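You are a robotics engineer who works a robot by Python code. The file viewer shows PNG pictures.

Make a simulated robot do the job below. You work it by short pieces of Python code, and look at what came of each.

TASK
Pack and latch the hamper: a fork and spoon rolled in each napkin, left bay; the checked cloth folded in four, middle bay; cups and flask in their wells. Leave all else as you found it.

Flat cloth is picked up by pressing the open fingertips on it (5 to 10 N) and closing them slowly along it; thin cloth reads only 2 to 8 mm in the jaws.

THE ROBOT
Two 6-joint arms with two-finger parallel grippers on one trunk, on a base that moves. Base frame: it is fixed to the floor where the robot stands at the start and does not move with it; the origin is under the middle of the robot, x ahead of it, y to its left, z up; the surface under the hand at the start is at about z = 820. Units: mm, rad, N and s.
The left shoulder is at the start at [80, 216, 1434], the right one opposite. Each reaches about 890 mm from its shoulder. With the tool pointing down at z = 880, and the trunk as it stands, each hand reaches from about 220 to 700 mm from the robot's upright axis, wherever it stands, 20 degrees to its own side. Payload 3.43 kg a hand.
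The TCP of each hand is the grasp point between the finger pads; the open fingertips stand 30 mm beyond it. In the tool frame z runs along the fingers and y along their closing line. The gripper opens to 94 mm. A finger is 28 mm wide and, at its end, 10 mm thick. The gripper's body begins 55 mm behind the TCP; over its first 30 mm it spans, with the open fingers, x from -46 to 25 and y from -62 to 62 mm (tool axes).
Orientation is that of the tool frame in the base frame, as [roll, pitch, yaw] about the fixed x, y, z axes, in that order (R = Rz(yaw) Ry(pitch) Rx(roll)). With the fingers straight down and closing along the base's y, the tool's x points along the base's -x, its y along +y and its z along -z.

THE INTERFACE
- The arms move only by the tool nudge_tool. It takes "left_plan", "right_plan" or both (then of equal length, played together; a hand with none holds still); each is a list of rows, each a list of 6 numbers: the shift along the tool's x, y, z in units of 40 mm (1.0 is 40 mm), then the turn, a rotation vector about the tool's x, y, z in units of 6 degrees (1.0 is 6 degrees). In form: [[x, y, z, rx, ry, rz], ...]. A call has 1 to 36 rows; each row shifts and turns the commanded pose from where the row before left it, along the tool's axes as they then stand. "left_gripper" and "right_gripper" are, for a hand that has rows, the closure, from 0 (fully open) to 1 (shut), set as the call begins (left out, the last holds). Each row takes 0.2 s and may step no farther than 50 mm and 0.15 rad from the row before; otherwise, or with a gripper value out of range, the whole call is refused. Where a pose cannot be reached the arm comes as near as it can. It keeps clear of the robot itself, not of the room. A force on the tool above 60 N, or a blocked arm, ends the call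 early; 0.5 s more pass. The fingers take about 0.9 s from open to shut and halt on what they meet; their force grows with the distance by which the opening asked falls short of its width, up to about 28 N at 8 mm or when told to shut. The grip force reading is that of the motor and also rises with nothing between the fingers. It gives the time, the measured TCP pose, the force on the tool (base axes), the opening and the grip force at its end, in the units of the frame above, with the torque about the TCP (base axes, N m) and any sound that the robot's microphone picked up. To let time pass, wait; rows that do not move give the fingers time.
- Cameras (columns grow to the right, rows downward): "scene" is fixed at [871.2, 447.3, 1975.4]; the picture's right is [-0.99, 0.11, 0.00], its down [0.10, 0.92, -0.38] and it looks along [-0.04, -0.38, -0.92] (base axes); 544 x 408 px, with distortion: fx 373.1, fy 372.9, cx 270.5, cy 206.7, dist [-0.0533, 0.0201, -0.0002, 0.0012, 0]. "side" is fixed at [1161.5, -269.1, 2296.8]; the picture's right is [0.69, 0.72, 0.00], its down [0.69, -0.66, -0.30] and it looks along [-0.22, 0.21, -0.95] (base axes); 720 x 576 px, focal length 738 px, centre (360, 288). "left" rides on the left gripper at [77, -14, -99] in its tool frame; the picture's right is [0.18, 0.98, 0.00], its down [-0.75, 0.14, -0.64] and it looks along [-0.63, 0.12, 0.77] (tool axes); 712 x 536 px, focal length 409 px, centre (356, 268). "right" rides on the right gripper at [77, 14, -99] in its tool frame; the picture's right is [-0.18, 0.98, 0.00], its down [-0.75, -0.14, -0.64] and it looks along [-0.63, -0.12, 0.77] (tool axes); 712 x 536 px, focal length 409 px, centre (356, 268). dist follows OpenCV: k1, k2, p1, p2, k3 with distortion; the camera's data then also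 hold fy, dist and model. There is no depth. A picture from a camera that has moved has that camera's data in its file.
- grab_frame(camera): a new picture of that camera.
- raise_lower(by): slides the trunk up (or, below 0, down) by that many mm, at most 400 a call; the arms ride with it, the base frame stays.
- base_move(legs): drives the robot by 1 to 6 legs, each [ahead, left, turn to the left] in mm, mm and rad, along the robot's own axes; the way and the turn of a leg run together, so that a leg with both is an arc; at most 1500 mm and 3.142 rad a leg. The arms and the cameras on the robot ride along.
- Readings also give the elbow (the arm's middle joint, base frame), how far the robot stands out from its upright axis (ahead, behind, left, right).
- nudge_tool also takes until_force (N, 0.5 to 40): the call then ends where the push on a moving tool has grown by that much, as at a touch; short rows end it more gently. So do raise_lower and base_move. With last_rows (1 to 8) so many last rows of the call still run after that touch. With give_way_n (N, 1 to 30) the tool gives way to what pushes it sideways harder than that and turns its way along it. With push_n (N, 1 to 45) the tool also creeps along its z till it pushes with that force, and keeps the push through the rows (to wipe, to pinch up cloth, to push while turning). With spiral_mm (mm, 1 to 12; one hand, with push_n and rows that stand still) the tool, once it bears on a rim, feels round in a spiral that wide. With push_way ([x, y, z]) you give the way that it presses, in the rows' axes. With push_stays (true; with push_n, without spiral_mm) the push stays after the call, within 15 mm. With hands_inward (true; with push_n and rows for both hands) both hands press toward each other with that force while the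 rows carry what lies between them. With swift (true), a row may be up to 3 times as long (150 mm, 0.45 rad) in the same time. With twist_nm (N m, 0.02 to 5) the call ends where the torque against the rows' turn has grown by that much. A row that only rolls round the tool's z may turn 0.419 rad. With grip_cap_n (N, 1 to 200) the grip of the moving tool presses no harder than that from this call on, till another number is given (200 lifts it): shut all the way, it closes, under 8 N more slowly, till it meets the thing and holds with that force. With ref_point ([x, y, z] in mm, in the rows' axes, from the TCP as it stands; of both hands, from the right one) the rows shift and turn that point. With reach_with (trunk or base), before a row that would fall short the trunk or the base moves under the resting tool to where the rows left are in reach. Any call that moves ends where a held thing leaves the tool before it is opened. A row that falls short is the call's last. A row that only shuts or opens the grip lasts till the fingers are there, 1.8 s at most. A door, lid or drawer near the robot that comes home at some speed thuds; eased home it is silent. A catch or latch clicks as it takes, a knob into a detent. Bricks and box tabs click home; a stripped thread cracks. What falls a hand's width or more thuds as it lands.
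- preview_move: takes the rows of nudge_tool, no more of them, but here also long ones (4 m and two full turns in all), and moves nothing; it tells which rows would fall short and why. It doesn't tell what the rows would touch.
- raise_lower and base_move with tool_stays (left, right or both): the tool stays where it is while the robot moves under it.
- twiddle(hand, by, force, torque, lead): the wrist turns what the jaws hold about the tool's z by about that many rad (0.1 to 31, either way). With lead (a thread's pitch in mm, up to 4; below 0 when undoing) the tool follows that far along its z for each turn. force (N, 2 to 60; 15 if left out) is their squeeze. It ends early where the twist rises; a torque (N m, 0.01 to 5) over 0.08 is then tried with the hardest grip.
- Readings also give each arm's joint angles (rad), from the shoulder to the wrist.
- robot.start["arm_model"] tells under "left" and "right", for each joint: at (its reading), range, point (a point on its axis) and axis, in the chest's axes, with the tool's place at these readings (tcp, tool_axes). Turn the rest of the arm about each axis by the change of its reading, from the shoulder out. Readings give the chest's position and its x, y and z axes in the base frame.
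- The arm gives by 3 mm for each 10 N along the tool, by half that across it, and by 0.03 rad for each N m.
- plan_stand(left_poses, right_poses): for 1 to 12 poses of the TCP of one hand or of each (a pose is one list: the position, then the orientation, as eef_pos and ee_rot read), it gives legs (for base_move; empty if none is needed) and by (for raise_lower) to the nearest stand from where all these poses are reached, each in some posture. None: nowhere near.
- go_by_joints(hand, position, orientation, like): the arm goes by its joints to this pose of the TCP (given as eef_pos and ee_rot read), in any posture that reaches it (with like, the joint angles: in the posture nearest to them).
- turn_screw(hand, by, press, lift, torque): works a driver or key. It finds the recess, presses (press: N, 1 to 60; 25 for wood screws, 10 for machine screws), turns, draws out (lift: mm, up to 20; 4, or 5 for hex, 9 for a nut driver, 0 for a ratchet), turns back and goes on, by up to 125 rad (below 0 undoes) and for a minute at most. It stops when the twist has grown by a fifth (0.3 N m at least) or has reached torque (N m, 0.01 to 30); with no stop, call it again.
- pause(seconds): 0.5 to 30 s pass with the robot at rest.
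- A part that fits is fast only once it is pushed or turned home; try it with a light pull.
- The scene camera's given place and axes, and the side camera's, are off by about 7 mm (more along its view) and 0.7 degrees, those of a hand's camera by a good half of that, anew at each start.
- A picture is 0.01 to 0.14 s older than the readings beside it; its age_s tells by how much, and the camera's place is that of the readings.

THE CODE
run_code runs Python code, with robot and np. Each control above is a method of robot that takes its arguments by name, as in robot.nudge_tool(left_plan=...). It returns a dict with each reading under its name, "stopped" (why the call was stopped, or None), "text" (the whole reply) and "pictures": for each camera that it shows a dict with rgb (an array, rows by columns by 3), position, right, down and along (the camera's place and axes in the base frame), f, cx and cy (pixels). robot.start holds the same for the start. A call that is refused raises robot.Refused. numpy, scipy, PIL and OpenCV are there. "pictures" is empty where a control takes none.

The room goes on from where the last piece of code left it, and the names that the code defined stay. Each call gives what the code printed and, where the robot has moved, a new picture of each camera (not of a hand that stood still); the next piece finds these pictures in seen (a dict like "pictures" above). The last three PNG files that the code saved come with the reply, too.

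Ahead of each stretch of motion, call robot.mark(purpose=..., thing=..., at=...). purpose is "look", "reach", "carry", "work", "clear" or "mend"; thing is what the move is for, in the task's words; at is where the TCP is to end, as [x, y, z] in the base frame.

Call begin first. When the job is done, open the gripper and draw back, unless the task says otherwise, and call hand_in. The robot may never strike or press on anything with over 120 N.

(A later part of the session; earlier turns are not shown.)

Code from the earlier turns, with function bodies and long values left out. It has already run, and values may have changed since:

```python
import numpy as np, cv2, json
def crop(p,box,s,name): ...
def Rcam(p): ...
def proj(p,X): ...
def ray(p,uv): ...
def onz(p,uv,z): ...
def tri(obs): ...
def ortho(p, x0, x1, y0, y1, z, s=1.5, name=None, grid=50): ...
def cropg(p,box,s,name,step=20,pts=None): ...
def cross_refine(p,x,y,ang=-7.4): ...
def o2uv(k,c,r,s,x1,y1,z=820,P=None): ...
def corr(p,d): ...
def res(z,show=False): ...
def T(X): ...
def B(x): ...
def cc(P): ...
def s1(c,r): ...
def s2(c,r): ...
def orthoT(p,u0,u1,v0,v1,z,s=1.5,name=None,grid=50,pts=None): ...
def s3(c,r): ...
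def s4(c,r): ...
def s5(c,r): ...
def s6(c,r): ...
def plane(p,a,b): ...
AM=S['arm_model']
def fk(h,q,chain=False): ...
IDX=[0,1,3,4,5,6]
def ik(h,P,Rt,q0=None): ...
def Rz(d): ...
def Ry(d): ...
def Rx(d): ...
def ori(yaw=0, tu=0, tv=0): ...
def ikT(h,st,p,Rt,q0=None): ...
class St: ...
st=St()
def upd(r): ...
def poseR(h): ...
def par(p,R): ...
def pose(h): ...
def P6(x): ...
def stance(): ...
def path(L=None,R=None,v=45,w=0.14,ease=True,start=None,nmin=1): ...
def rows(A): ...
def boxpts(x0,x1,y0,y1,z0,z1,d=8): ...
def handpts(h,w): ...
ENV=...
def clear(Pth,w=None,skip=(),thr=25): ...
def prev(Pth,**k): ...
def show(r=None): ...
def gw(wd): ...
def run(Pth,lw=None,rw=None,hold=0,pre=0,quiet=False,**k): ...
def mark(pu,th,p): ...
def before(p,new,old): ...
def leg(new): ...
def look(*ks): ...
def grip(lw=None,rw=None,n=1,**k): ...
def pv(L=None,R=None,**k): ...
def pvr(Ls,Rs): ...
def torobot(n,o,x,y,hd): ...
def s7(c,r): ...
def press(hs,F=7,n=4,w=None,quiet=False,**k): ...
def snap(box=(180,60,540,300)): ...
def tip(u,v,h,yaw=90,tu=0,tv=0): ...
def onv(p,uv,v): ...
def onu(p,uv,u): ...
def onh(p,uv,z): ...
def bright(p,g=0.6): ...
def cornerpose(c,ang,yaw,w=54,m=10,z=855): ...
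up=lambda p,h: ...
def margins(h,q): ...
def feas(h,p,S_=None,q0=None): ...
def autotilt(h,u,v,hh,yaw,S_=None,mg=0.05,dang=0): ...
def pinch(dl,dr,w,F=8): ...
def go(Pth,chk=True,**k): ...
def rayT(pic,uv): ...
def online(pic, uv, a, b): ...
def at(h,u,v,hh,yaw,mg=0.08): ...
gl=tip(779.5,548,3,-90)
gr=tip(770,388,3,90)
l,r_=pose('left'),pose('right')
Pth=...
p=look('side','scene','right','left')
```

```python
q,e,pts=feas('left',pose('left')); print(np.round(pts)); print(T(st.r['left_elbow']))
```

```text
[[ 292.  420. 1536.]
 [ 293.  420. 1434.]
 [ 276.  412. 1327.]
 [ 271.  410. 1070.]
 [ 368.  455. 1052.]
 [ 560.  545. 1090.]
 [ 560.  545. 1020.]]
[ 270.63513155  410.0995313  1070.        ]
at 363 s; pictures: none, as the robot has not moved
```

```python
def segd(a,b,c,d):
    t=np.linspace(0,1,25)[:,None]; A=a+(b-a)*t; C=c+(d-c)*t
    return np.linalg.norm(A[:,None]-C[None],axis=2).min()
def armgap(pl,pr,S_):
    ql,el,L=feas('left',pl,S_); qr,er,R=feas('right',pr,S_)
    def segs(P,p_): 
        z=ori(*p_[3:])[:,2]; return [(P[1],P[3]),(P[3],P[4]),(P[4],P[5]),(P[5],p_[:3]-60*z)]
    d=min(segd(*a,*b) for i,a in enumerate(segs(L,pl)) for j,b in enumerate(segs(R,pr)) if not(i==3 and j==3))
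    return round(d),round(el,1),round(er,1),round(margins('left',ql).min(),2),round(margins('right',qr).min(),2),round(qr[0],2),round(ql[-1],2)
for hd in(-5,-15,-25):
  S_=(342,195,hd,1434)
  for v_,h_ in((184,16),(135,70),(130,16),(95,70),(135,150)):
    for rr in(12,18):
      pl=tip(965,v_,h_,-180,6,0); pr=tip(843,v_,h_,0,6,rr)
      print(hd,v_,h_,rr,armgap(pl,pr,S_))
S_=stance(); print('now',armgap(tip(649,530,3,-90,0,6),tip(645,408,4,90,0,6),S_))
print('known ok',armgap(tip(813,572,41,0),tip(695,467,5,96,0,10),S_),'known bad',armgap(tip(822,582,48,0,6),tip(562,450,40,90,0,7),S_),'ok',armgap(tip(822,582,48,0,6),tip(566,428,40,90,0,11),S_))
```

```text
-5 184 16 12 (96, np.float64(0.0), np.float64(0.0), np.float64(0.28), np.float64(0.58), np.float64(-0.46), np.float64(-2.72))
-5 184 16 18 (117, np.float64(0.0), np.float64(0.0), np.float64(0.28), np.float64(0.61), np.float64(-0.41), np.float64(-2.72))
-5 135 70 12 (99, np.float64(0.0), np.float64(0.0), np.float64(0.36), np.float64(0.38), np.float64(-0.35), np.float64(-2.65))
-5 135 70 18 (119, np.float64(0.0), np.float64(0.0), np.float64(0.36), np.float64(0.41), np.float64(-0.3), np.float64(-2.65))
-5 130 16 12 (105, np.float64(0.0), np.float64(0.0), np.float64(0.38), np.float64(0.54), np.float64(-0.34), np.float64(-2.62))
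-5 130 16 18 (125, np.float64(0.0), np.float64(0.0), np.float64(0.38), np.float64(0.56), np.float64(-0.29), np.float64(-2.62))
-5 95 70 12 (106, np.float64(0.0), np.float64(0.0), np.float64(0.42), np.float64(0.35), np.float64(-0.26), np.float64(-2.58))
-5 95 70 18 (125, np.float64(0.0), np.float64(0.0), np.float64(0.42), np.float64(0.37), np.float64(-0.2), np.float64(-2.58))
-5 135 150 12 (94, np.float64(0.0), np.float64(0.0), np.float64(0.3), np.float64(0.14), np.float64(-0.35), np.float64(-2.66))
-5 135 150 18 (113, np.float64(0.0), np.float64(0.0), np.float64(0.3), np.float64(0.18), np.float64(-0.3), np.float64(-2.66))
-15 184 16 12 (92, np.float64(0.0), np.float64(0.0), np.float64(0.27), np.float64(0.63), np.float64(-0.62), np.float64(-2.73))
-15 184 16 18 (113, np.float64(0.0), np.float64(0.0), np.float64(0.27), np.float64(0.66), np.float64(-0.57), np.float64(-2.73))
-15 135 70 12 (97, np.float64(0.0), np.float64(0.0), np.float64(0.35), np.float64(0.42), np.float64(-0.52), np.float64(-2.65))
-15 135 70 18 (116, np.float64(0.0), np.float64(0.0), np.float64(0.35), np.float64(0.45), np.float64(-0.47), np.float64(-2.65))
-15 130 16 12 (101, np.float64(0.0), np.float64(0.0), np.float64(0.37), np.float64(0.59), np.float64(-0.51), np.float64(-2.64))
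-15 130 16 18 (121, np.float64(0.0), np.float64(0.0), np.float64(0.37), np.float64(0.61), np.float64(-0.46), np.float64(-2.64))
-15 95 70 12 (103, np.float64(0.0), np.float64(0.0), np.float64(0.41), np.float64(0.4), np.float64(-0.44), np.float64(-2.59))
-15 95 70 18 (122, np.float64(0.0), np.float64(0.0), np.float64(0.41), np.float64(0.42), np.float64(-0.38), np.float64(-2.59))
-15 135 150 12 (92, np.float64(0.0), np.float64(0.0), np.float64(0.21), np.float64(0.19), np.float64(-0.52), np.float64(-2.67))
-15 135 150 18 (109, np.float64(0.0), np.float64(0.0), np.float64(0.21), np.float64(0.22), np.float64(-0.47), np.float64(-2.67))
-25 184 16 12 (89, np.float64(0.0), np.float64(0.0), np.float64(0.24), np.float64(0.71), np.float64(-0.77), np.float64(-2.76))
-25 184 16 18 (109, np.float64(0.0), np.float64(0.0), np.float64(0.24), np.float64(0.74), np.float64(-0.72), np.float64(-2.76))
-25 135 70 12 (94, np.float64(0.0), np.float64(0.0), np.float64(0.33), np.float64(0.48), np.float64(-0.67), np.float64(-2.68))
-25 135 70 18 (113, np.float64(0.0), np.float64(0.0), np.float64(0.33), np.float64(0.51), np.float64(-0.63), np.float64(-2.68))
-25 130 16 12 (98, np.float64(0.0), np.float64(0.0), np.float64(0.34), np.float64(0.66), np.float64(-0.66), np.float64(-2.66))
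-25 130 16 18 (118, np.float64(0.0), np.float64(0.0), np.float64(0.34), np.float64(0.68), np.float64(-0.62), np.float64(-2.66))
-25 95 70 12 (101, np.float64(0.0), np.float64(0.0), np.float64(0.4), np.float64(0.46), np.float64(-0.6), np.float64(-2.6))
-25 95 70 18 (119, np.float64(0.0), np.float64(0.0), np.float64(0.4), np.float64(0.47), np.float64(-0.55), np.float64(-2.6))
-25 135 150 12 (89, np.float64(0.0), np.float64(0.0), np.float64(0.14), np.float64(0.25), np.float64(-0.67), np.float64(-2.69))
-25 135 150 18 (106, np.float64(0.0), np.float64(0.0), np.float64(0.14), np.float64(0.28), np.float64(-0.63), np.float64(-2.69))
now (117, np.float64(0.0), np.float64(0.0), np.float64(0.39), np.float64(0.46), np.float64(-0.65), np.float64(-1.81))
known ok (117, np.float64(0.0), np.float64(0.0), np.float64(0.48), np.float64(0.55), np.float64(-0.57), np.float64(-0.28)) known bad (85, np.float64(0.0), np.float64(0.0), np.float64(0.53), np.float64(0.37), np.float64(-0.9), np.float64(-0.31)) ok (123, np.float64(0.0), np.float64(0.0), np.float64(0.53), np.float64(0.44), np.float64(-0.88), np.float64(-0.31))
at 363 s; pictures: none, as the robot has not moved
```

```python
gl=tip(650,530,3,-90,0,5); gr=tip(644,408,6.8,90,-7,5)
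Pth=path(L=[tip(590,540,44,-90,0,2),tip(643,531,42,-90,0,5),tip(650,530,22,-90,0,5),gl],R=[tip(595,398,46,90,-2,2),tip(638,407,44,90,-7,5),tip(644,408,26,90,-7,5),gr],v=26)
prev(Pth,w={'left':68,'right':68},skip=('table',))
mark('reach','napkin roll',gr)
go(Pth,lw=68,rw=66)
p=look('side','scene','right','left')
```

```text
rows 7 | every row is in reach
clear {'hands': (21, 6), ('left', 'finger', 'radiator'): (18, 7)}
left [650.5 527.1 854.  -90.1  -0.    5.1] w 68.4 g 0.0 F [-0.3 -1.1  0.7] q [-0.33  0.04  1.61 -0.09 -1.62 -1.82]
right [647.8 405.4 857.9  89.7  -7.3   5.2] w 66.2 g 0.1 F [-2.2  0.7  2. ] q [-0.58  0.01  1.64  0.15 -1.62 -0.4 ]
stance [ 342.4  195.3   32.8 1433.8] stopped None []
at 365 s; pictures: scene, right, left, side
```

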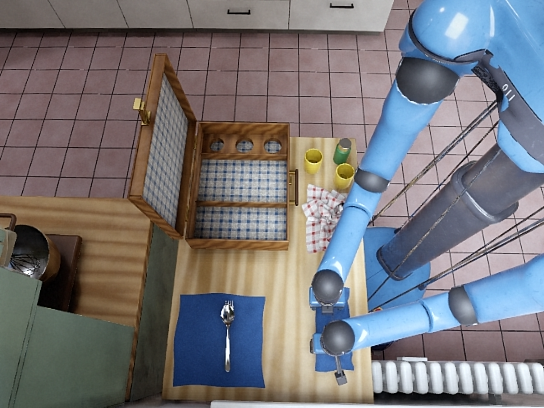

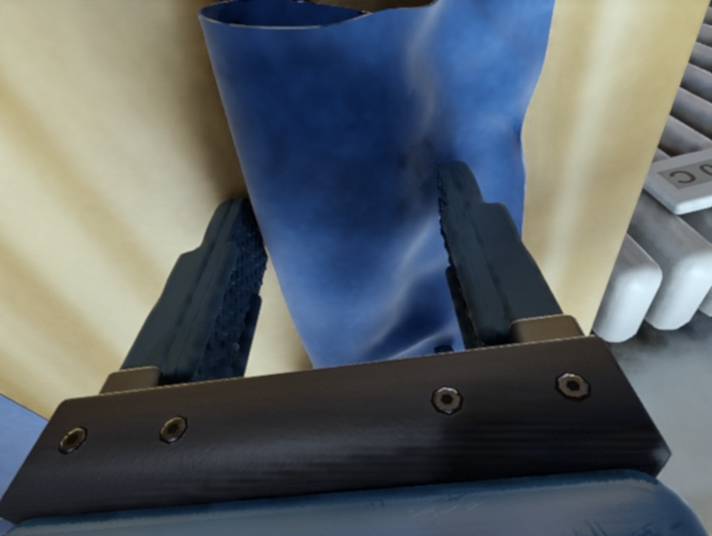

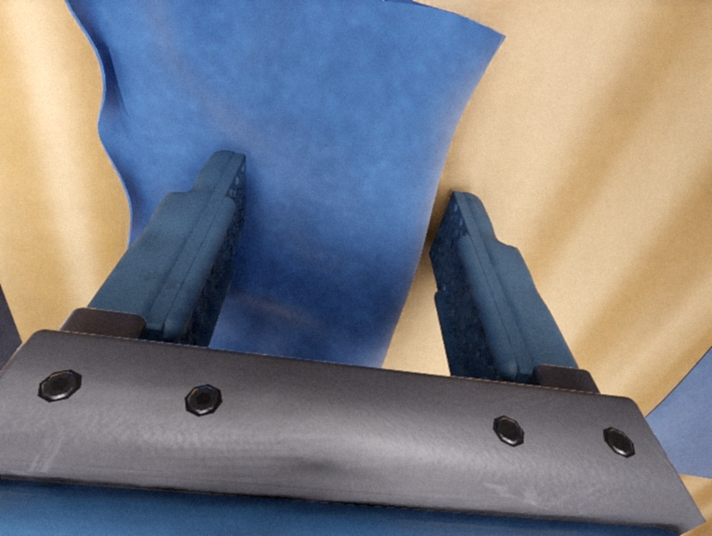

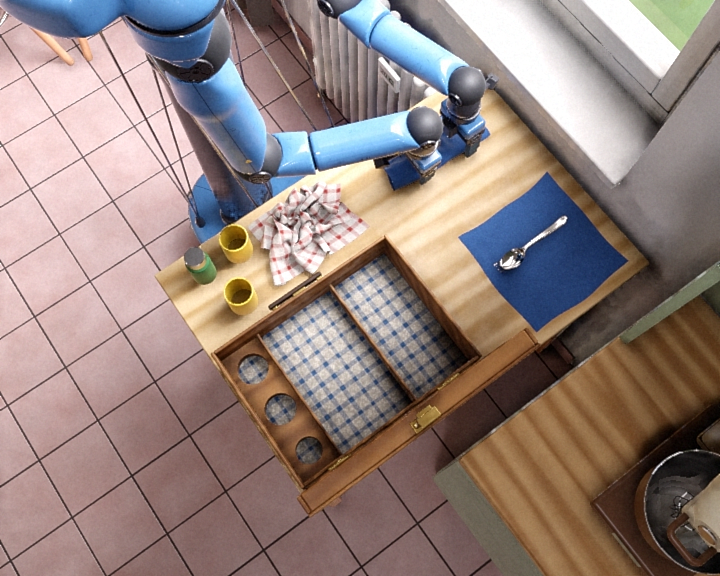

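```python
import inspect
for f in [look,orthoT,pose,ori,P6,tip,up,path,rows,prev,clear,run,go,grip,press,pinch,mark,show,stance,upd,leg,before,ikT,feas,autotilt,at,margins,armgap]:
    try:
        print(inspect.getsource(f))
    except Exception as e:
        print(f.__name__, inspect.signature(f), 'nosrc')
show()
```

```text
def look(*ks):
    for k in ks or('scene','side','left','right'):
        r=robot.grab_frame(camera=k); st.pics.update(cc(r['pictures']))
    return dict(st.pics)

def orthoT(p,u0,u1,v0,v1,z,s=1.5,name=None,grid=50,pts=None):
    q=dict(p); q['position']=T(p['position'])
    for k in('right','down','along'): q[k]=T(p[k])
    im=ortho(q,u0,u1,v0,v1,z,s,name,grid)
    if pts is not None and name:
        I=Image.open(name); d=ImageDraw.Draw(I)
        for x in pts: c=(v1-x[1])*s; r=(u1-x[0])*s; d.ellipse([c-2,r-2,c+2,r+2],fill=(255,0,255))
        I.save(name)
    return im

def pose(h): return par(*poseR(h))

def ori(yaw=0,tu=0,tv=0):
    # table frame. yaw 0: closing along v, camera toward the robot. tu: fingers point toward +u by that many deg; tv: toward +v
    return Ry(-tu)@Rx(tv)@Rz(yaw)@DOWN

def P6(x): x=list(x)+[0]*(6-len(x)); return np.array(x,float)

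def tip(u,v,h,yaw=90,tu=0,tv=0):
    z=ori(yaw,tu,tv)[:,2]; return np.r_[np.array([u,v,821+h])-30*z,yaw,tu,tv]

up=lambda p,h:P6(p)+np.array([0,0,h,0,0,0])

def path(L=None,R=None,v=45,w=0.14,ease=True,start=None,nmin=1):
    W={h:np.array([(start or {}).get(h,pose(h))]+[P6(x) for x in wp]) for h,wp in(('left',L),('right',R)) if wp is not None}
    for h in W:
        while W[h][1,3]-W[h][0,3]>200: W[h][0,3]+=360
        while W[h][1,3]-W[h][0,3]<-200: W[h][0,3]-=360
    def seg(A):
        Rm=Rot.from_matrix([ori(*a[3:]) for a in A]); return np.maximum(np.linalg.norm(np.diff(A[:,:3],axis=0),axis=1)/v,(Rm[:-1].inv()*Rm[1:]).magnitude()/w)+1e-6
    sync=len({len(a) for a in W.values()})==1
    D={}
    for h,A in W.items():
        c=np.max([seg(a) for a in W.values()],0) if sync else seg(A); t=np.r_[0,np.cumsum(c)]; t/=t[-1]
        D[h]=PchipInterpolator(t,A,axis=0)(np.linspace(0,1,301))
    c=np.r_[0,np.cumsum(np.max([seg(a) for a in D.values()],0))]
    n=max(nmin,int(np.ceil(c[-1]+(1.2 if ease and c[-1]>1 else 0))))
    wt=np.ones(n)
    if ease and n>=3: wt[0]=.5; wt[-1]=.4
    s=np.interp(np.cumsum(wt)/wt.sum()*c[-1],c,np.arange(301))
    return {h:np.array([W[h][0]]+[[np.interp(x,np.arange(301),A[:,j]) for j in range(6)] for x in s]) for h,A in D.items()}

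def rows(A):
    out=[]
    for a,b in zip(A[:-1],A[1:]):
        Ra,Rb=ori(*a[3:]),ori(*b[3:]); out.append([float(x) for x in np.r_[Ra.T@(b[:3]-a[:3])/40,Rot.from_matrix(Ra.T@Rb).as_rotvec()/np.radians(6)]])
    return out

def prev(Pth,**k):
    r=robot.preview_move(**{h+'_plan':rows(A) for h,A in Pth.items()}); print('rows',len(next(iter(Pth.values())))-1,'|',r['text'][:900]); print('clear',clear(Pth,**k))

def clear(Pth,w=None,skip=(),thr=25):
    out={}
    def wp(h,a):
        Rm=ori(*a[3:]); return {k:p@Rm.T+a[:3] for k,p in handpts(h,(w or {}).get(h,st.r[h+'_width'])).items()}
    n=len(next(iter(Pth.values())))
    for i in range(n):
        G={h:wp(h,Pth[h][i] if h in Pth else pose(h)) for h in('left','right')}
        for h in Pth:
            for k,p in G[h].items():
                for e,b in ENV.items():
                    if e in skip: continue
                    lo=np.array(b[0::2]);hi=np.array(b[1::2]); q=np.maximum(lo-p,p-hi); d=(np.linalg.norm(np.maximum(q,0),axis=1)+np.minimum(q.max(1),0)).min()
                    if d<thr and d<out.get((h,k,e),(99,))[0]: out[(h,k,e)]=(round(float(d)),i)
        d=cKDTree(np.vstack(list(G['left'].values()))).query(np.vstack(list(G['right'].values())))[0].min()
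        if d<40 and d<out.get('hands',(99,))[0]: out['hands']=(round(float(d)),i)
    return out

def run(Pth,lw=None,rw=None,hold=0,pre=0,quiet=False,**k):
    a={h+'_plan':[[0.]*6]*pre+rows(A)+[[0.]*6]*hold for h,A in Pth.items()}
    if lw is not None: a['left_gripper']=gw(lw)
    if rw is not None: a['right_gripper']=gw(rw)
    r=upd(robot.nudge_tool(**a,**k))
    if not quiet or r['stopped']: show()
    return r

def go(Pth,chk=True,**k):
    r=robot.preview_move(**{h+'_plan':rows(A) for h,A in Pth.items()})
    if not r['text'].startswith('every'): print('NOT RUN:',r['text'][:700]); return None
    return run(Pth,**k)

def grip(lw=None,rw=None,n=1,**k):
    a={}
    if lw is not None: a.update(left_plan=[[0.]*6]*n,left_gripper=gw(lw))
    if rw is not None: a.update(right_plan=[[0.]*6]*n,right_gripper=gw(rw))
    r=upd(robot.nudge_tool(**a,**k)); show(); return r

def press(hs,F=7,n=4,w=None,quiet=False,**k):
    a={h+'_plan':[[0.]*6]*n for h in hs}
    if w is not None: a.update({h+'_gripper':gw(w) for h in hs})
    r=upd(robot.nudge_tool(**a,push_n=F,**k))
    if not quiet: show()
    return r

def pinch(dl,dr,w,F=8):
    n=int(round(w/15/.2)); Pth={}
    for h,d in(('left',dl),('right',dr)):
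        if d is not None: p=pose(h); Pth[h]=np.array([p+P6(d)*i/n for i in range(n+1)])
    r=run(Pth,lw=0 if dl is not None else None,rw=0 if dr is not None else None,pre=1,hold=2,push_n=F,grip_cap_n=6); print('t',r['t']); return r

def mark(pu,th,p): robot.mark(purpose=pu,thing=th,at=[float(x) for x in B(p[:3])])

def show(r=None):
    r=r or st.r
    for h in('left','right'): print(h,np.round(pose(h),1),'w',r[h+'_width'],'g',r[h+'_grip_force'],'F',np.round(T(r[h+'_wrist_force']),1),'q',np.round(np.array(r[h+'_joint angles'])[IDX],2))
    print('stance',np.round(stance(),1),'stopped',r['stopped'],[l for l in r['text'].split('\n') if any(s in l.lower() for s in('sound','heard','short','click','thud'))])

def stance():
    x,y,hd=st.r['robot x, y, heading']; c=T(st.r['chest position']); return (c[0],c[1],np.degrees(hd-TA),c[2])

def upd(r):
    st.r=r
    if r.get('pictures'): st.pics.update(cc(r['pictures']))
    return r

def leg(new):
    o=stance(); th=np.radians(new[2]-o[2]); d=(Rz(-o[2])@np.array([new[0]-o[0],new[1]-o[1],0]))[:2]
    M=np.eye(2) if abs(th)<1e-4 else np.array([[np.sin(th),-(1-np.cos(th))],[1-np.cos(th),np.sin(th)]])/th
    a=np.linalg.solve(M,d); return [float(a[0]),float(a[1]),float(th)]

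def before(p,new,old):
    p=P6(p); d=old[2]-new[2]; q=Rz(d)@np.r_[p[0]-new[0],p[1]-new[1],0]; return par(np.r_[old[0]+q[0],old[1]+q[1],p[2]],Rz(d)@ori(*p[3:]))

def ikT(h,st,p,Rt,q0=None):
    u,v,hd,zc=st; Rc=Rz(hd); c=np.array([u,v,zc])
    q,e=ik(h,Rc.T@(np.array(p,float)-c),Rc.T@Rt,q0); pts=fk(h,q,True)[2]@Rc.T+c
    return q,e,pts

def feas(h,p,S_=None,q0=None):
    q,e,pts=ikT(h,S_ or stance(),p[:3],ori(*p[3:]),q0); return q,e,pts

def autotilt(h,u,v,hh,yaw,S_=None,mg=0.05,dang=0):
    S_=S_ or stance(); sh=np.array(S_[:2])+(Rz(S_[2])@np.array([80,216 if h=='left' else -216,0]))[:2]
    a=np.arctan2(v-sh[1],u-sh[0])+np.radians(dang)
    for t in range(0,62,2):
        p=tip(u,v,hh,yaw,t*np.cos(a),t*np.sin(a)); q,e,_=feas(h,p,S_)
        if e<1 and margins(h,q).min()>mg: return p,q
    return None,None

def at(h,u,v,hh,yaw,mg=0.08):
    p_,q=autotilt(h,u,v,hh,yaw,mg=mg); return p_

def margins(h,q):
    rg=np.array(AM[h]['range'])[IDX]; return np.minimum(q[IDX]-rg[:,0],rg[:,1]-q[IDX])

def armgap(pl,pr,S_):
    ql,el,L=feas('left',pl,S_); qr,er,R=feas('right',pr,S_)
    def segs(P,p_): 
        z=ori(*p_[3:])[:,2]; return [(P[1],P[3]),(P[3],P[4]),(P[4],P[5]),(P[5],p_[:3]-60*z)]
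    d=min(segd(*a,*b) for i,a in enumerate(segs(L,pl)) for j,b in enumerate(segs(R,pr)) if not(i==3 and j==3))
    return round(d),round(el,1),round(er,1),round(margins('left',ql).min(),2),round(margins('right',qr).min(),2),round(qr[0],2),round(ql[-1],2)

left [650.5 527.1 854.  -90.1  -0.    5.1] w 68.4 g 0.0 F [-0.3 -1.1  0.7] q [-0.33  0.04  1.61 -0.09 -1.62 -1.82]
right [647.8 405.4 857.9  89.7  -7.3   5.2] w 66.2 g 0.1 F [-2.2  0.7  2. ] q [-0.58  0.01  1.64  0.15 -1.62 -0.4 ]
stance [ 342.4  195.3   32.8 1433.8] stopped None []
at 365 s; pictures: none, as the robot has not moved
```

```python
Pc=look()
from PIL import Image
Image.fromarray(Pc['side']['rgb']).resize((1080,864)).save('a.png')
Image.fromarray(np.hstack([Pc['left']['rgb'],Pc['right']['rgb']])).save('b.png')
Image.fromarray(Pc['scene']['rgb']).resize((1088,816)).save('c.png')
print(ENV)
```

```text
{'sill': (-500, 956, 661, 900, 905, 949), 'wall': (-500, 1500, 695, 900, 0, 949), 'wall2': (950, 1500, 690, 900, 0, 2000), 'table': (517, 1114, -190, 674, 790, 820.5), 'hamL': (760, 1072, 227, 236, 820, 921), 'hamR': (760, 1072, -182, -173, 820, 921), 'hamN': (760, 769, -182, 236, 820, 921), 'hamF': (1063, 1072, -182, 236, 820, 921), 'lid': (1072, 1135, -182, 236, 921, 1235), 'divL': (760, 1072, 87, 93, 820, 870), 'divR': (760, 1072, -89, -83, 820, 870), 'cupA': (650, 711, -101, -39, 820, 897), 'cupB': (547, 608, -46, 15, 820, 897), 'flask': (558, 610, -131, -79, 820, 924), 'radiator': (-500, 600, 548, 680, 100, 810)}
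at 365 s; pictures: a.png, b.png, c.png
```

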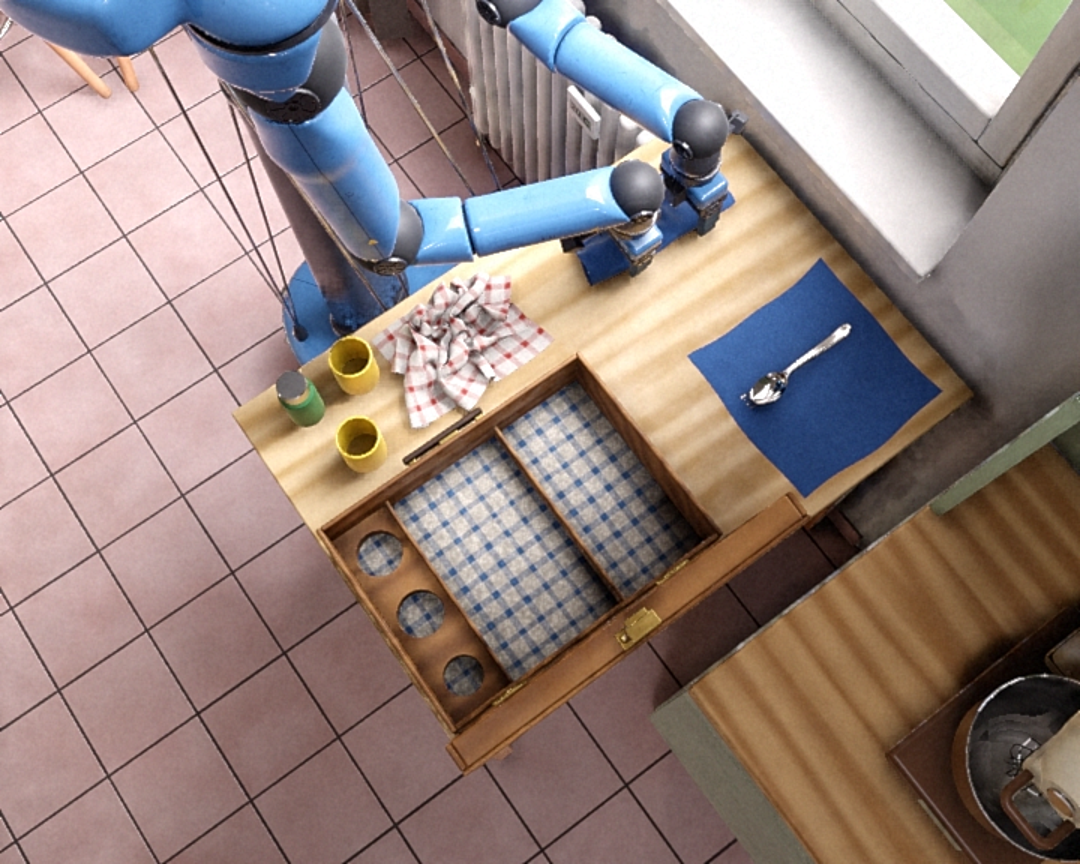

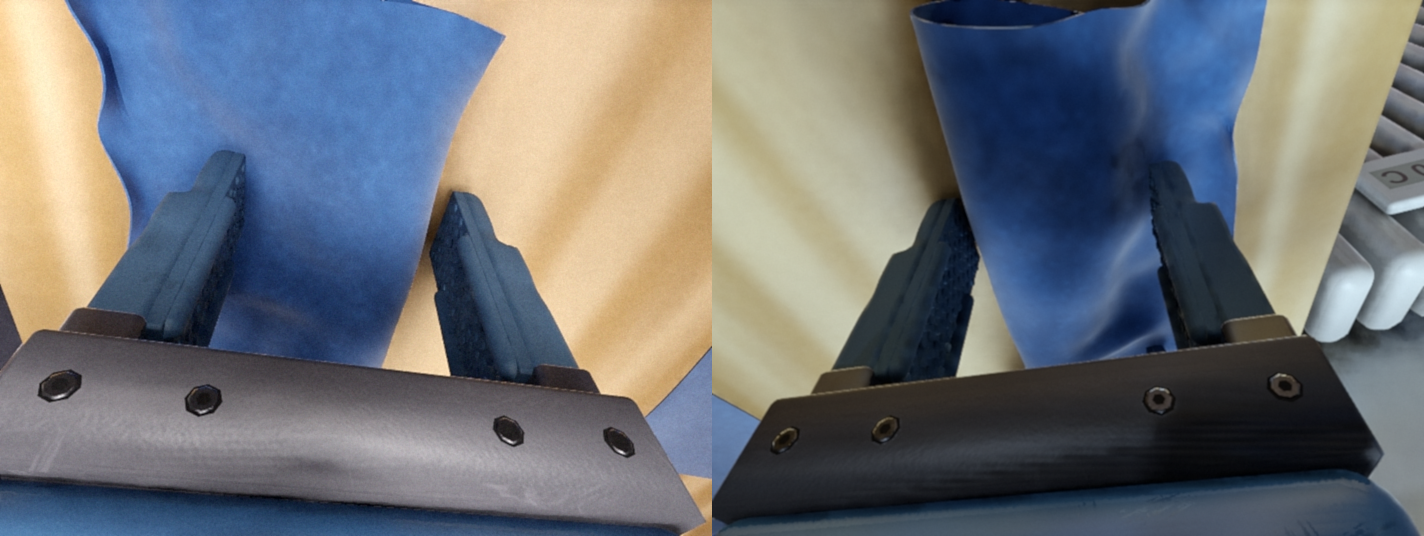

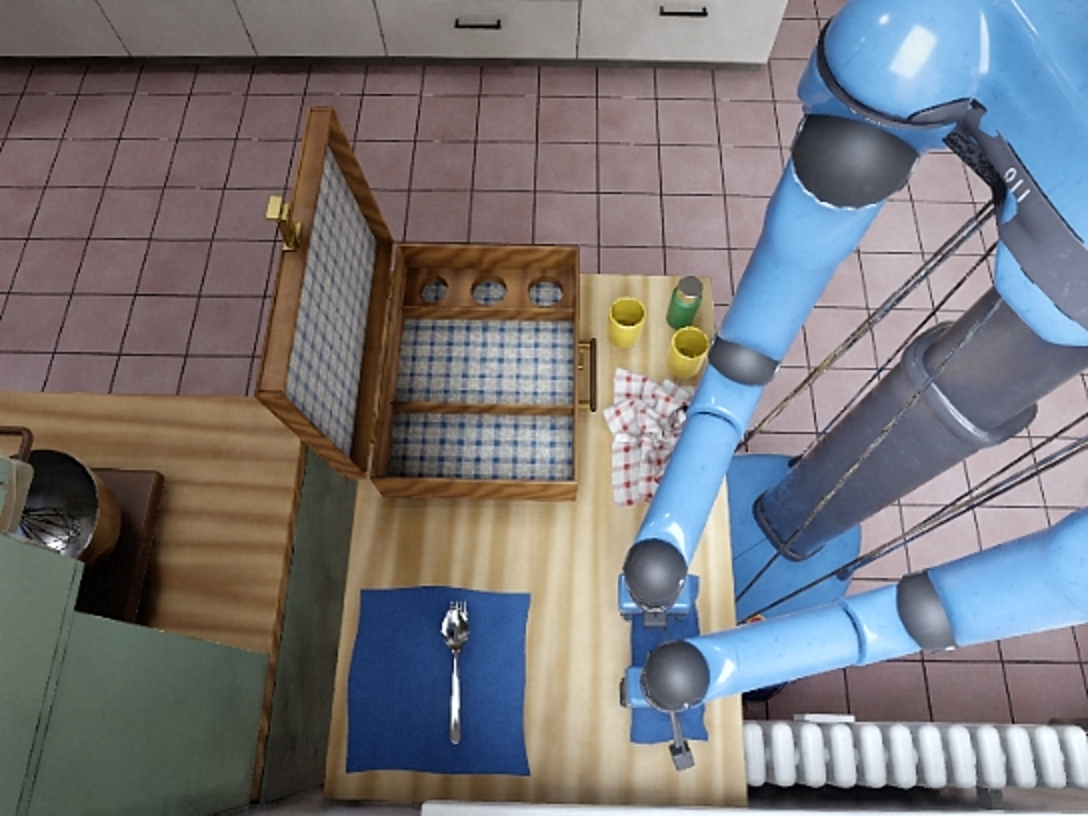

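```python
mark('reach','napkin roll 1 with fork and spoon',pose('right'))
r=grip(0,0,n=2,grip_cap_n=12)
print(r['t'])
Pc=look()
Image.fromarray(np.hstack([Pc['left']['rgb'],Pc['right']['rgb']])).save('b.png')
```

```text
left [650.4 526.8 854.5 -90.2   0.1   5. ] w 23.4 g 9.8 F [ 0.1 -0.5  1.9] q [-0.33  0.03  1.61 -0.08 -1.62 -1.82]
right [647.9 405.1 857.7  89.9  -7.3   5.1] w 42.5 g 10.2 F [-2.4  0.4  2.5] q [-0.58  0.01  1.64  0.15 -1.62 -0.4 ]
stance [ 342.1  195.2   32.8 1433.8] stopped None []
368.3
at 370 s; pictures: scene, right, left, side, b.png
```

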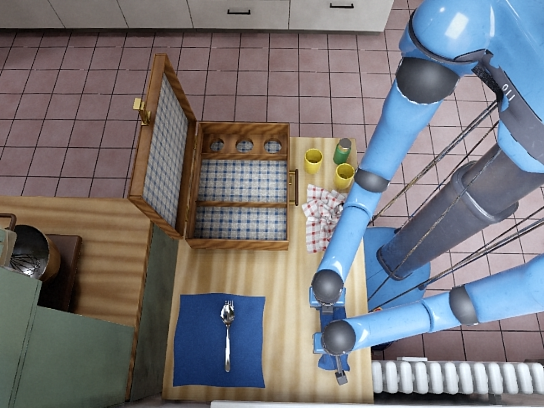

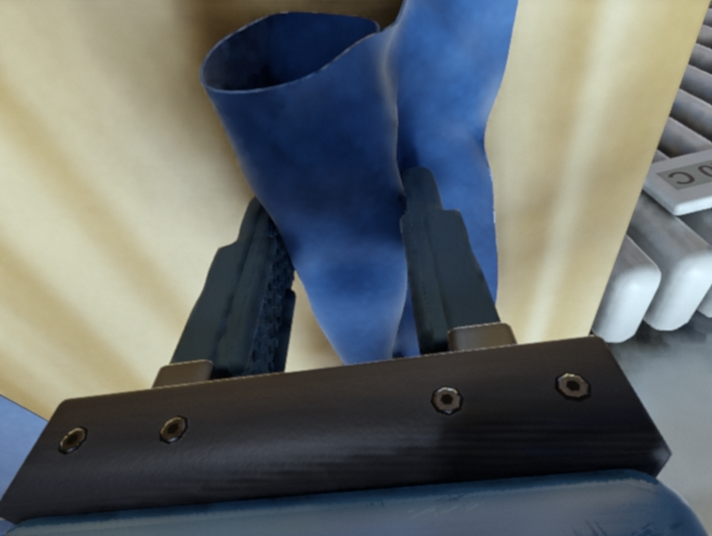

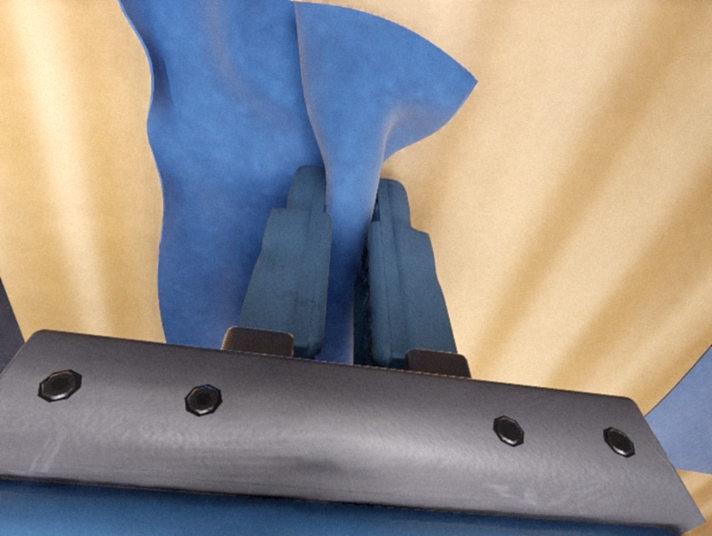

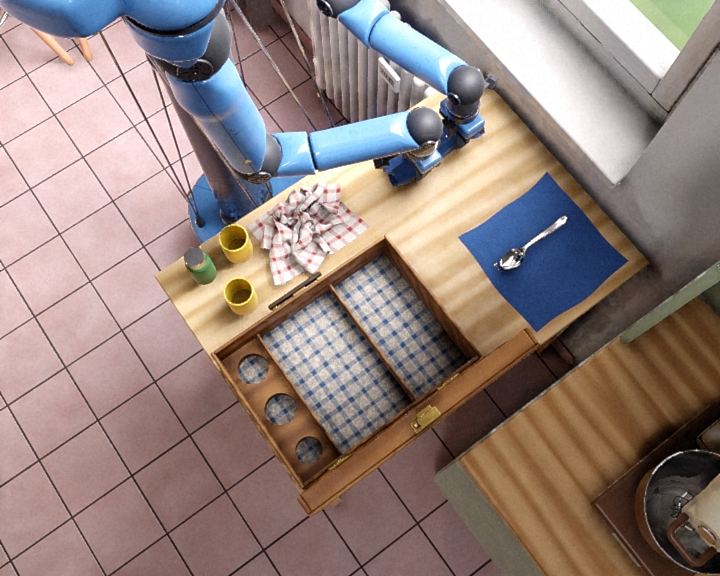

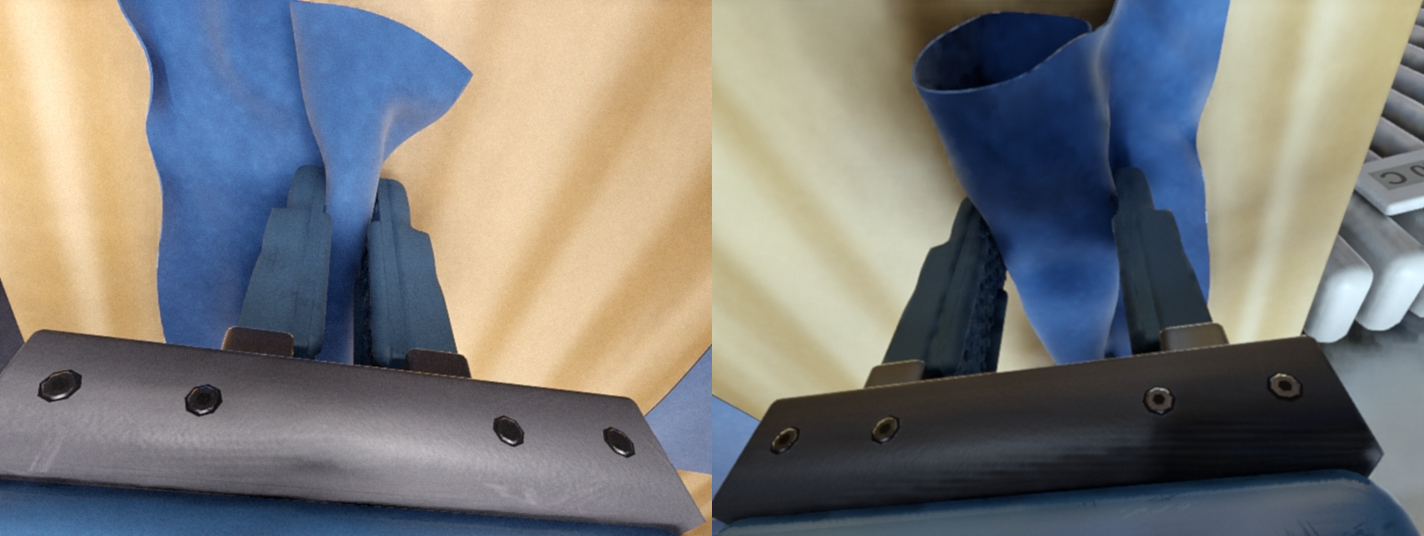

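```python
def tippt(p): p=P6(p); return p[:3]+30*ori(*p[3:])[:,2]
def fromtip(x,Rm): return par(np.array(x)-30*Rm[:,2],Rm)
G0={h:pose(h) for h in('left','right')}
c0=(tippt(G0['left'])+tippt(G0['right']))/2; print(c0,tippt(G0['left']),tippt(G0['right']))
def rig(u,v,dh,phi,rl=0,rr=0,G=None,pitch=0):
    G=G or G0; c=(tippt(G['left'])+tippt(G['right']))/2; out=[]
    for h,ro in(('left',rl),('right',rr)):
        Rm=ori(*G[h][3:]); x=tippt(G[h])-c
        # roll about the roll's own axis (v at the start): + turns the fingers toward -u
        Rp=Rx(pitch)
        Rn=Rz(phi)@Rp@Ry(ro)@Rm; xn=Rz(phi)@Rp@x+np.array([u,v,c[2]+dh])
        p=fromtip(xn,Rn)
        y=G[h][3]+phi
        while p[3]-y>180:p[3]-=360
        while p[3]-y<-180:p[3]+=360
        out.append(p)
    return out
S0=stance(); S1=(S0[0],S0[1],-5,S0[3])
for a in [(660,470,45,0,0,0),(700,480,95,-5,0,2),(745,490,135,-12,0,4),(745,490,145,-20,2,6),(760,480,145,-25,2,6)]:
    pl,pr=rig(*a); print(a,np.round(pl),np.round(pr),armgap(pl,pr,S0))
    print('   after turn',np.round(before(pl,S0,S1)),np.round(before(pr,S0,S1)))
for a in [(903,135,135,-90,4,9),(903,135,80,-90,4,9),(903,160,45,-90,4,9),(903,182,16,-90,4,9)]:
    pl,pr=rig(*a); print(a,np.round(pl),np.round(pr),armgap(pl,pr,S1))
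```

```text
[647.28422191 468.60918556 826.33756993] [650.46574793 529.38005801 824.61350131] [644.1026959  407.83831311 828.06163856]
(660, 470, 45, 0, 0, 0) [663. 528. 900. -90.   0.   5.] [661. 407. 903.  90.  -7.   5.] (123, np.float64(0.0), np.float64(0.0), np.float64(0.25), np.float64(0.25), np.float64(-0.55), np.float64(-1.83))
   after turn [ 800.  262.  900. -128.    3.    4.] [723. 167. 903.  52.  -3.   9.]
(700, 480, 95, -5, 0, 2) [708. 538. 950. -95.   1.   5.] [696. 417. 953.  85.  -9.   6.] (124, np.float64(0.0), np.float64(0.0), np.float64(0.14), np.float64(0.1), np.float64(-0.46), np.float64(-1.93))
   after turn [ 841.  242.  950. -133.    3.    4.] [758. 154. 953.  47.  -3.  10.]
(745, 490, 135, -12, 0, 4) [ 760.  546.  990. -102.    1.    5.] [734. 427. 992.  78. -10.   7.] (124, np.float64(0.0), np.float64(0.0), np.float64(0.1), np.float64(0.01), np.float64(-0.38), np.float64(-2.04))
   after turn [ 888.  217.  990. -140.    4.    3.] [794. 139. 992.  40.  -3.  12.]
(745, 490, 145, -20, 2, 6) [ 769.  543.  999. -110.   -0.    5.] [ 727.  429. 1002.   70.  -11.    9.] (119, np.float64(0.0), np.float64(0.0), np.float64(0.07), np.float64(0.0), np.float64(-0.39), np.float64(-2.18))
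   after turn [ 893.  209.  999. -148.    3.    4.] [ 789.  145. 1002.   32.   -3.   14.]
(760, 480, 145, -25, 2, 6) [ 788.  531.  999. -115.    0.    5.] [ 737.  421. 1002.   65.  -10.   10.] (116, np.float64(0.0), np.float64(0.0), np.float64(0.1), np.float64(0.01), np.float64(-0.36), np.float64(-2.23))
   after turn [ 901.  187.  999. -153.    4.    4.] [ 792.  132. 1002.   27.   -1.   14.]
(903, 135, 135, -90, 4, 9) [ 961.  130.  989. -181.    5.    4.] [840. 130. 992.  -2.   5.  16.] (92, np.float64(0.0), np.float64(0.0), np.float64(0.32), np.float64(0.18), np.float64(-0.32), np.float64(-2.64))
(903, 135, 80, -90, 4, 9) [ 961.  130.  934. -181.    5.    4.] [840. 130. 937.  -2.   5.  16.] (96, np.float64(0.0), np.float64(0.0), np.float64(0.38), np.float64(0.34), np.float64(-0.32), np.float64(-2.63))
(903, 160, 45, -90, 4, 9) [ 961.  155.  899. -181.    5.    4.] [840. 155. 902.  -2.   5.  16.] (95, np.float64(0.0), np.float64(0.0), np.float64(0.35), np.float64(0.46), np.float64(-0.38), np.float64(-2.66))
(903, 182, 16, -90, 4, 9) [ 961.  177.  870. -181.    5.    4.] [840. 177. 873.  -2.   5.  16.] (95, np.float64(0.0), np.float64(0.0), np.float64(0.32), np.float64(0.57), np.float64(-0.42), np.float64(-2.68))
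at 370 s; pictures: none, as the robot has not moved
```

```python
for hd in(5,0,-5,-10,-15):
  S1=(S0[0],S0[1],hd,S0[3])
  for rl,rr in((0,9),(-3,9),(0,12),(-3,12),(-5,6),(-8,6)):
    o=[]
    for a in [(903,135,130,-90,rl,rr),(903,180,16,-90,rl,rr)]:
        pl,pr=rig(*a); o.append([float(x) for x in armgap(pl,pr,S1)])
    print(hd,rl,rr,o)
print(np.round(np.array(AM['left']['range'])[IDX],2),np.round(np.array(AM['right']['range'])[IDX],2))
```

```text
5 0 9 [[180.0, 97.5, 0.0, 0.0, 0.16, -0.13, 3.0], [167.0, 74.3, 0.0, 0.0, 0.53, -0.24, 3.0]]
5 -3 9 [[184.0, 91.7, 0.0, 0.0, 0.16, -0.13, 3.0], [170.0, 66.6, 0.0, 0.0, 0.53, -0.24, 3.0]]
5 0 12 [[189.0, 97.5, 0.0, 0.0, 0.18, -0.1, 3.0], [176.0, 74.3, 0.0, 0.0, 0.55, -0.21, 3.0]]
5 -3 12 [[193.0, 91.7, 0.0, 0.0, 0.18, -0.1, 3.0], [179.0, 66.6, 0.0, 0.0, 0.55, -0.21, 3.0]]
5 -5 6 [[177.0, 87.8, 0.0, 0.0, 0.14, -0.16, 3.0], [162.0, 61.5, 0.0, 0.0, 0.51, -0.27, 3.0]]
5 -8 6 [[181.0, 82.0, 0.0, 0.0, 0.14, -0.16, 3.0], [164.0, 53.8, 0.0, 0.0, 0.51, -0.27, 3.0]]
0 0 9 [[182.0, 102.2, 0.0, 0.0, 0.18, -0.23, 3.0], [169.0, 75.0, 0.0, 0.0, 0.55, -0.33, 3.0]]
0 -3 9 [[186.0, 96.8, 0.0, 0.0, 0.18, -0.23, 3.0], [172.0, 67.6, 0.0, 0.0, 0.55, -0.33, 3.0]]
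0 0 12 [[191.0, 102.2, 0.0, 0.0, 0.19, -0.2, 3.0], [179.0, 75.0, 0.0, 0.0, 0.57, -0.31, 3.0]]
0 -3 12 [[195.0, 96.8, 0.0, 0.0, 0.19, -0.2, 3.0], [182.0, 67.6, 0.0, 0.0, 0.57, -0.31, 3.0]]
0 -5 6 [[110.0, 0.0, 0.0, 0.32, 0.16, -0.26, -2.68], [111.0, 0.0, 0.0, 0.23, 0.53, -0.36, -2.77]]
0 -8 6 [[118.0, 0.0, 0.0, 0.31, 0.16, -0.26, -2.69], [120.0, 0.0, 0.0, 0.2, 0.53, -0.36, -2.8]]
-5 0 9 [[103.0, 0.0, 0.0, 0.34, 0.2, -0.32, -2.66], [106.0, 0.0, 0.0, 0.29, 0.57, -0.42, -2.72]]
-5 -3 9 [[112.0, 0.0, 0.0, 0.33, 0.2, -0.32, -2.67], [114.0, 0.0, 0.0, 0.26, 0.57, -0.42, -2.75]]
-5 0 12 [[113.0, 0.0, 0.0, 0.34, 0.21, -0.29, -2.66], [116.0, 0.0, 0.0, 0.29, 0.59, -0.39, -2.72]]
-5 -3 12 [[121.0, 0.0, 0.0, 0.33, 0.21, -0.29, -2.67], [125.0, 0.0, 0.0, 0.26, 0.59, -0.39, -2.75]]
-5 -5 6 [[109.0, 0.0, 0.0, 0.33, 0.18, -0.35, -2.67], [110.0, 0.0, 0.0, 0.24, 0.55, -0.44, -2.76]]
-5 -8 6 [[117.0, 0.0, 0.0, 0.32, 0.18, -0.35, -2.69], [118.0, 0.0, 0.0, 0.21, 0.55, -0.44, -2.79]]
-10 0 9 [[102.0, 0.0, 0.0, 0.29, 0.22, -0.41, -2.66], [104.0, 0.0, 0.0, 0.28, 0.59, -0.5, -2.72]]
-10 -3 9 [[111.0, 0.0, 0.0, 0.3, 0.22, -0.41, -2.67], [113.0, 0.0, 0.0, 0.25, 0.59, -0.5, -2.75]]
-10 0 12 [[111.0, 0.0, 0.0, 0.29, 0.24, -0.38, -2.66], [114.0, 0.0, 0.0, 0.28, 0.61, -0.48, -2.72]]
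-10 -3 12 [[120.0, 0.0, 0.0, 0.3, 0.24, -0.38, -2.67], [123.0, 0.0, 0.0, 0.25, 0.61, -0.48, -2.75]]
-10 -5 6 [[107.0, 0.0, 0.0, 0.31, 0.2, -0.43, -2.67], [108.0, 0.0, 0.0, 0.24, 0.58, -0.53, -2.77]]
-10 -8 6 [[116.0, 0.0, 0.0, 0.32, 0.2, -0.43, -2.68], [117.0, 0.0, 0.0, 0.21, 0.58, -0.53, -2.79]]
-15 0 9 [[101.0, 0.0, 0.0, 0.25, 0.24, -0.49, -2.66], [102.0, 0.0, 0.0, 0.27, 0.62, -0.58, -2.73]]
-15 -3 9 [[109.0, 0.0, 0.0, 0.26, 0.24, -0.49, -2.67], [111.0, 0.0, 0.0, 0.25, 0.62, -0.58, -2.75]]
-15 0 12 [[109.0, 0.0, 0.0, 0.25, 0.26, -0.47, -2.66], [112.0, 0.0, 0.0, 0.27, 0.64, -0.56, -2.73]]
-15 -3 12 [[118.0, 0.0, 0.0, 0.26, 0.26, -0.47, -2.67], [121.0, 0.0, 0.0, 0.25, 0.64, -0.56, -2.75]]
-15 -5 6 [[106.0, 0.0, 0.0, 0.27, 0.23, -0.51, -2.68], [106.0, 0.0, 0.0, 0.23, 0.61, -0.6, -2.77]]
-15 -8 6 [[115.0, 0.0, 0.0, 0.29, 0.23, -0.51, -2.68], [115.0, 0.0, 0.0, 0.21, 0.61, -0.6, -2.8]]
[[-1.87  1.87]
 [-1.15  2.16]
 [ 0.03  2.57]
 [-2.86  2.86]
 [-2.01  2.01]
 [-3.    3.  ]] [[-1.87  1.87]
 [-1.15  2.16]
 [ 0.03  2.57]
 [-2.86  2.86]
 [-2.01  2.01]
 [-3.    3.  ]]
at 370 s; pictures: none, as the robot has not moved
```

```python
pl,pr=rig(903,180,16,-90,0,9)
mark('carry','napkin roll 1 to the left bay',pr)
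A=[rig(649,469,20,0),rig(662,471,55,-1,0,0)]
Pth=path(L=[a[0] for a in A],R=[a[1] for a in A],v=14)
prev(Pth,skip=('table',))
r=go(Pth)
Pc=look()
Image.fromarray(np.hstack([Pc['left']['rgb'],Pc['right']['rgb']])).save('b.png')
cropg(Pc['side'],(330,60,540,230),5,'a.png',50)
```

```text
rows 6 | every row is in reach
clear {'hands': (21, 0)}
left [665.8 529.5 908.6 -91.2   0.    4.9] w 14.0 g 10.6 F [-0.5 -1.6  0.9] q [-0.33  0.08  1.72 -0.09 -1.78 -1.85]
right [661.1 408.1 912.7  89.1  -7.3   4.9] w 42.1 g 10.2 F [-3.1  2.3 -1.1] q [-0.55  0.04  1.78  0.15 -1.8  -0.39]
stance [ 342.4  195.4   32.8 1433.7] stopped None []
at 372 s; pictures: scene, right, left, side, b.png, a.png
```

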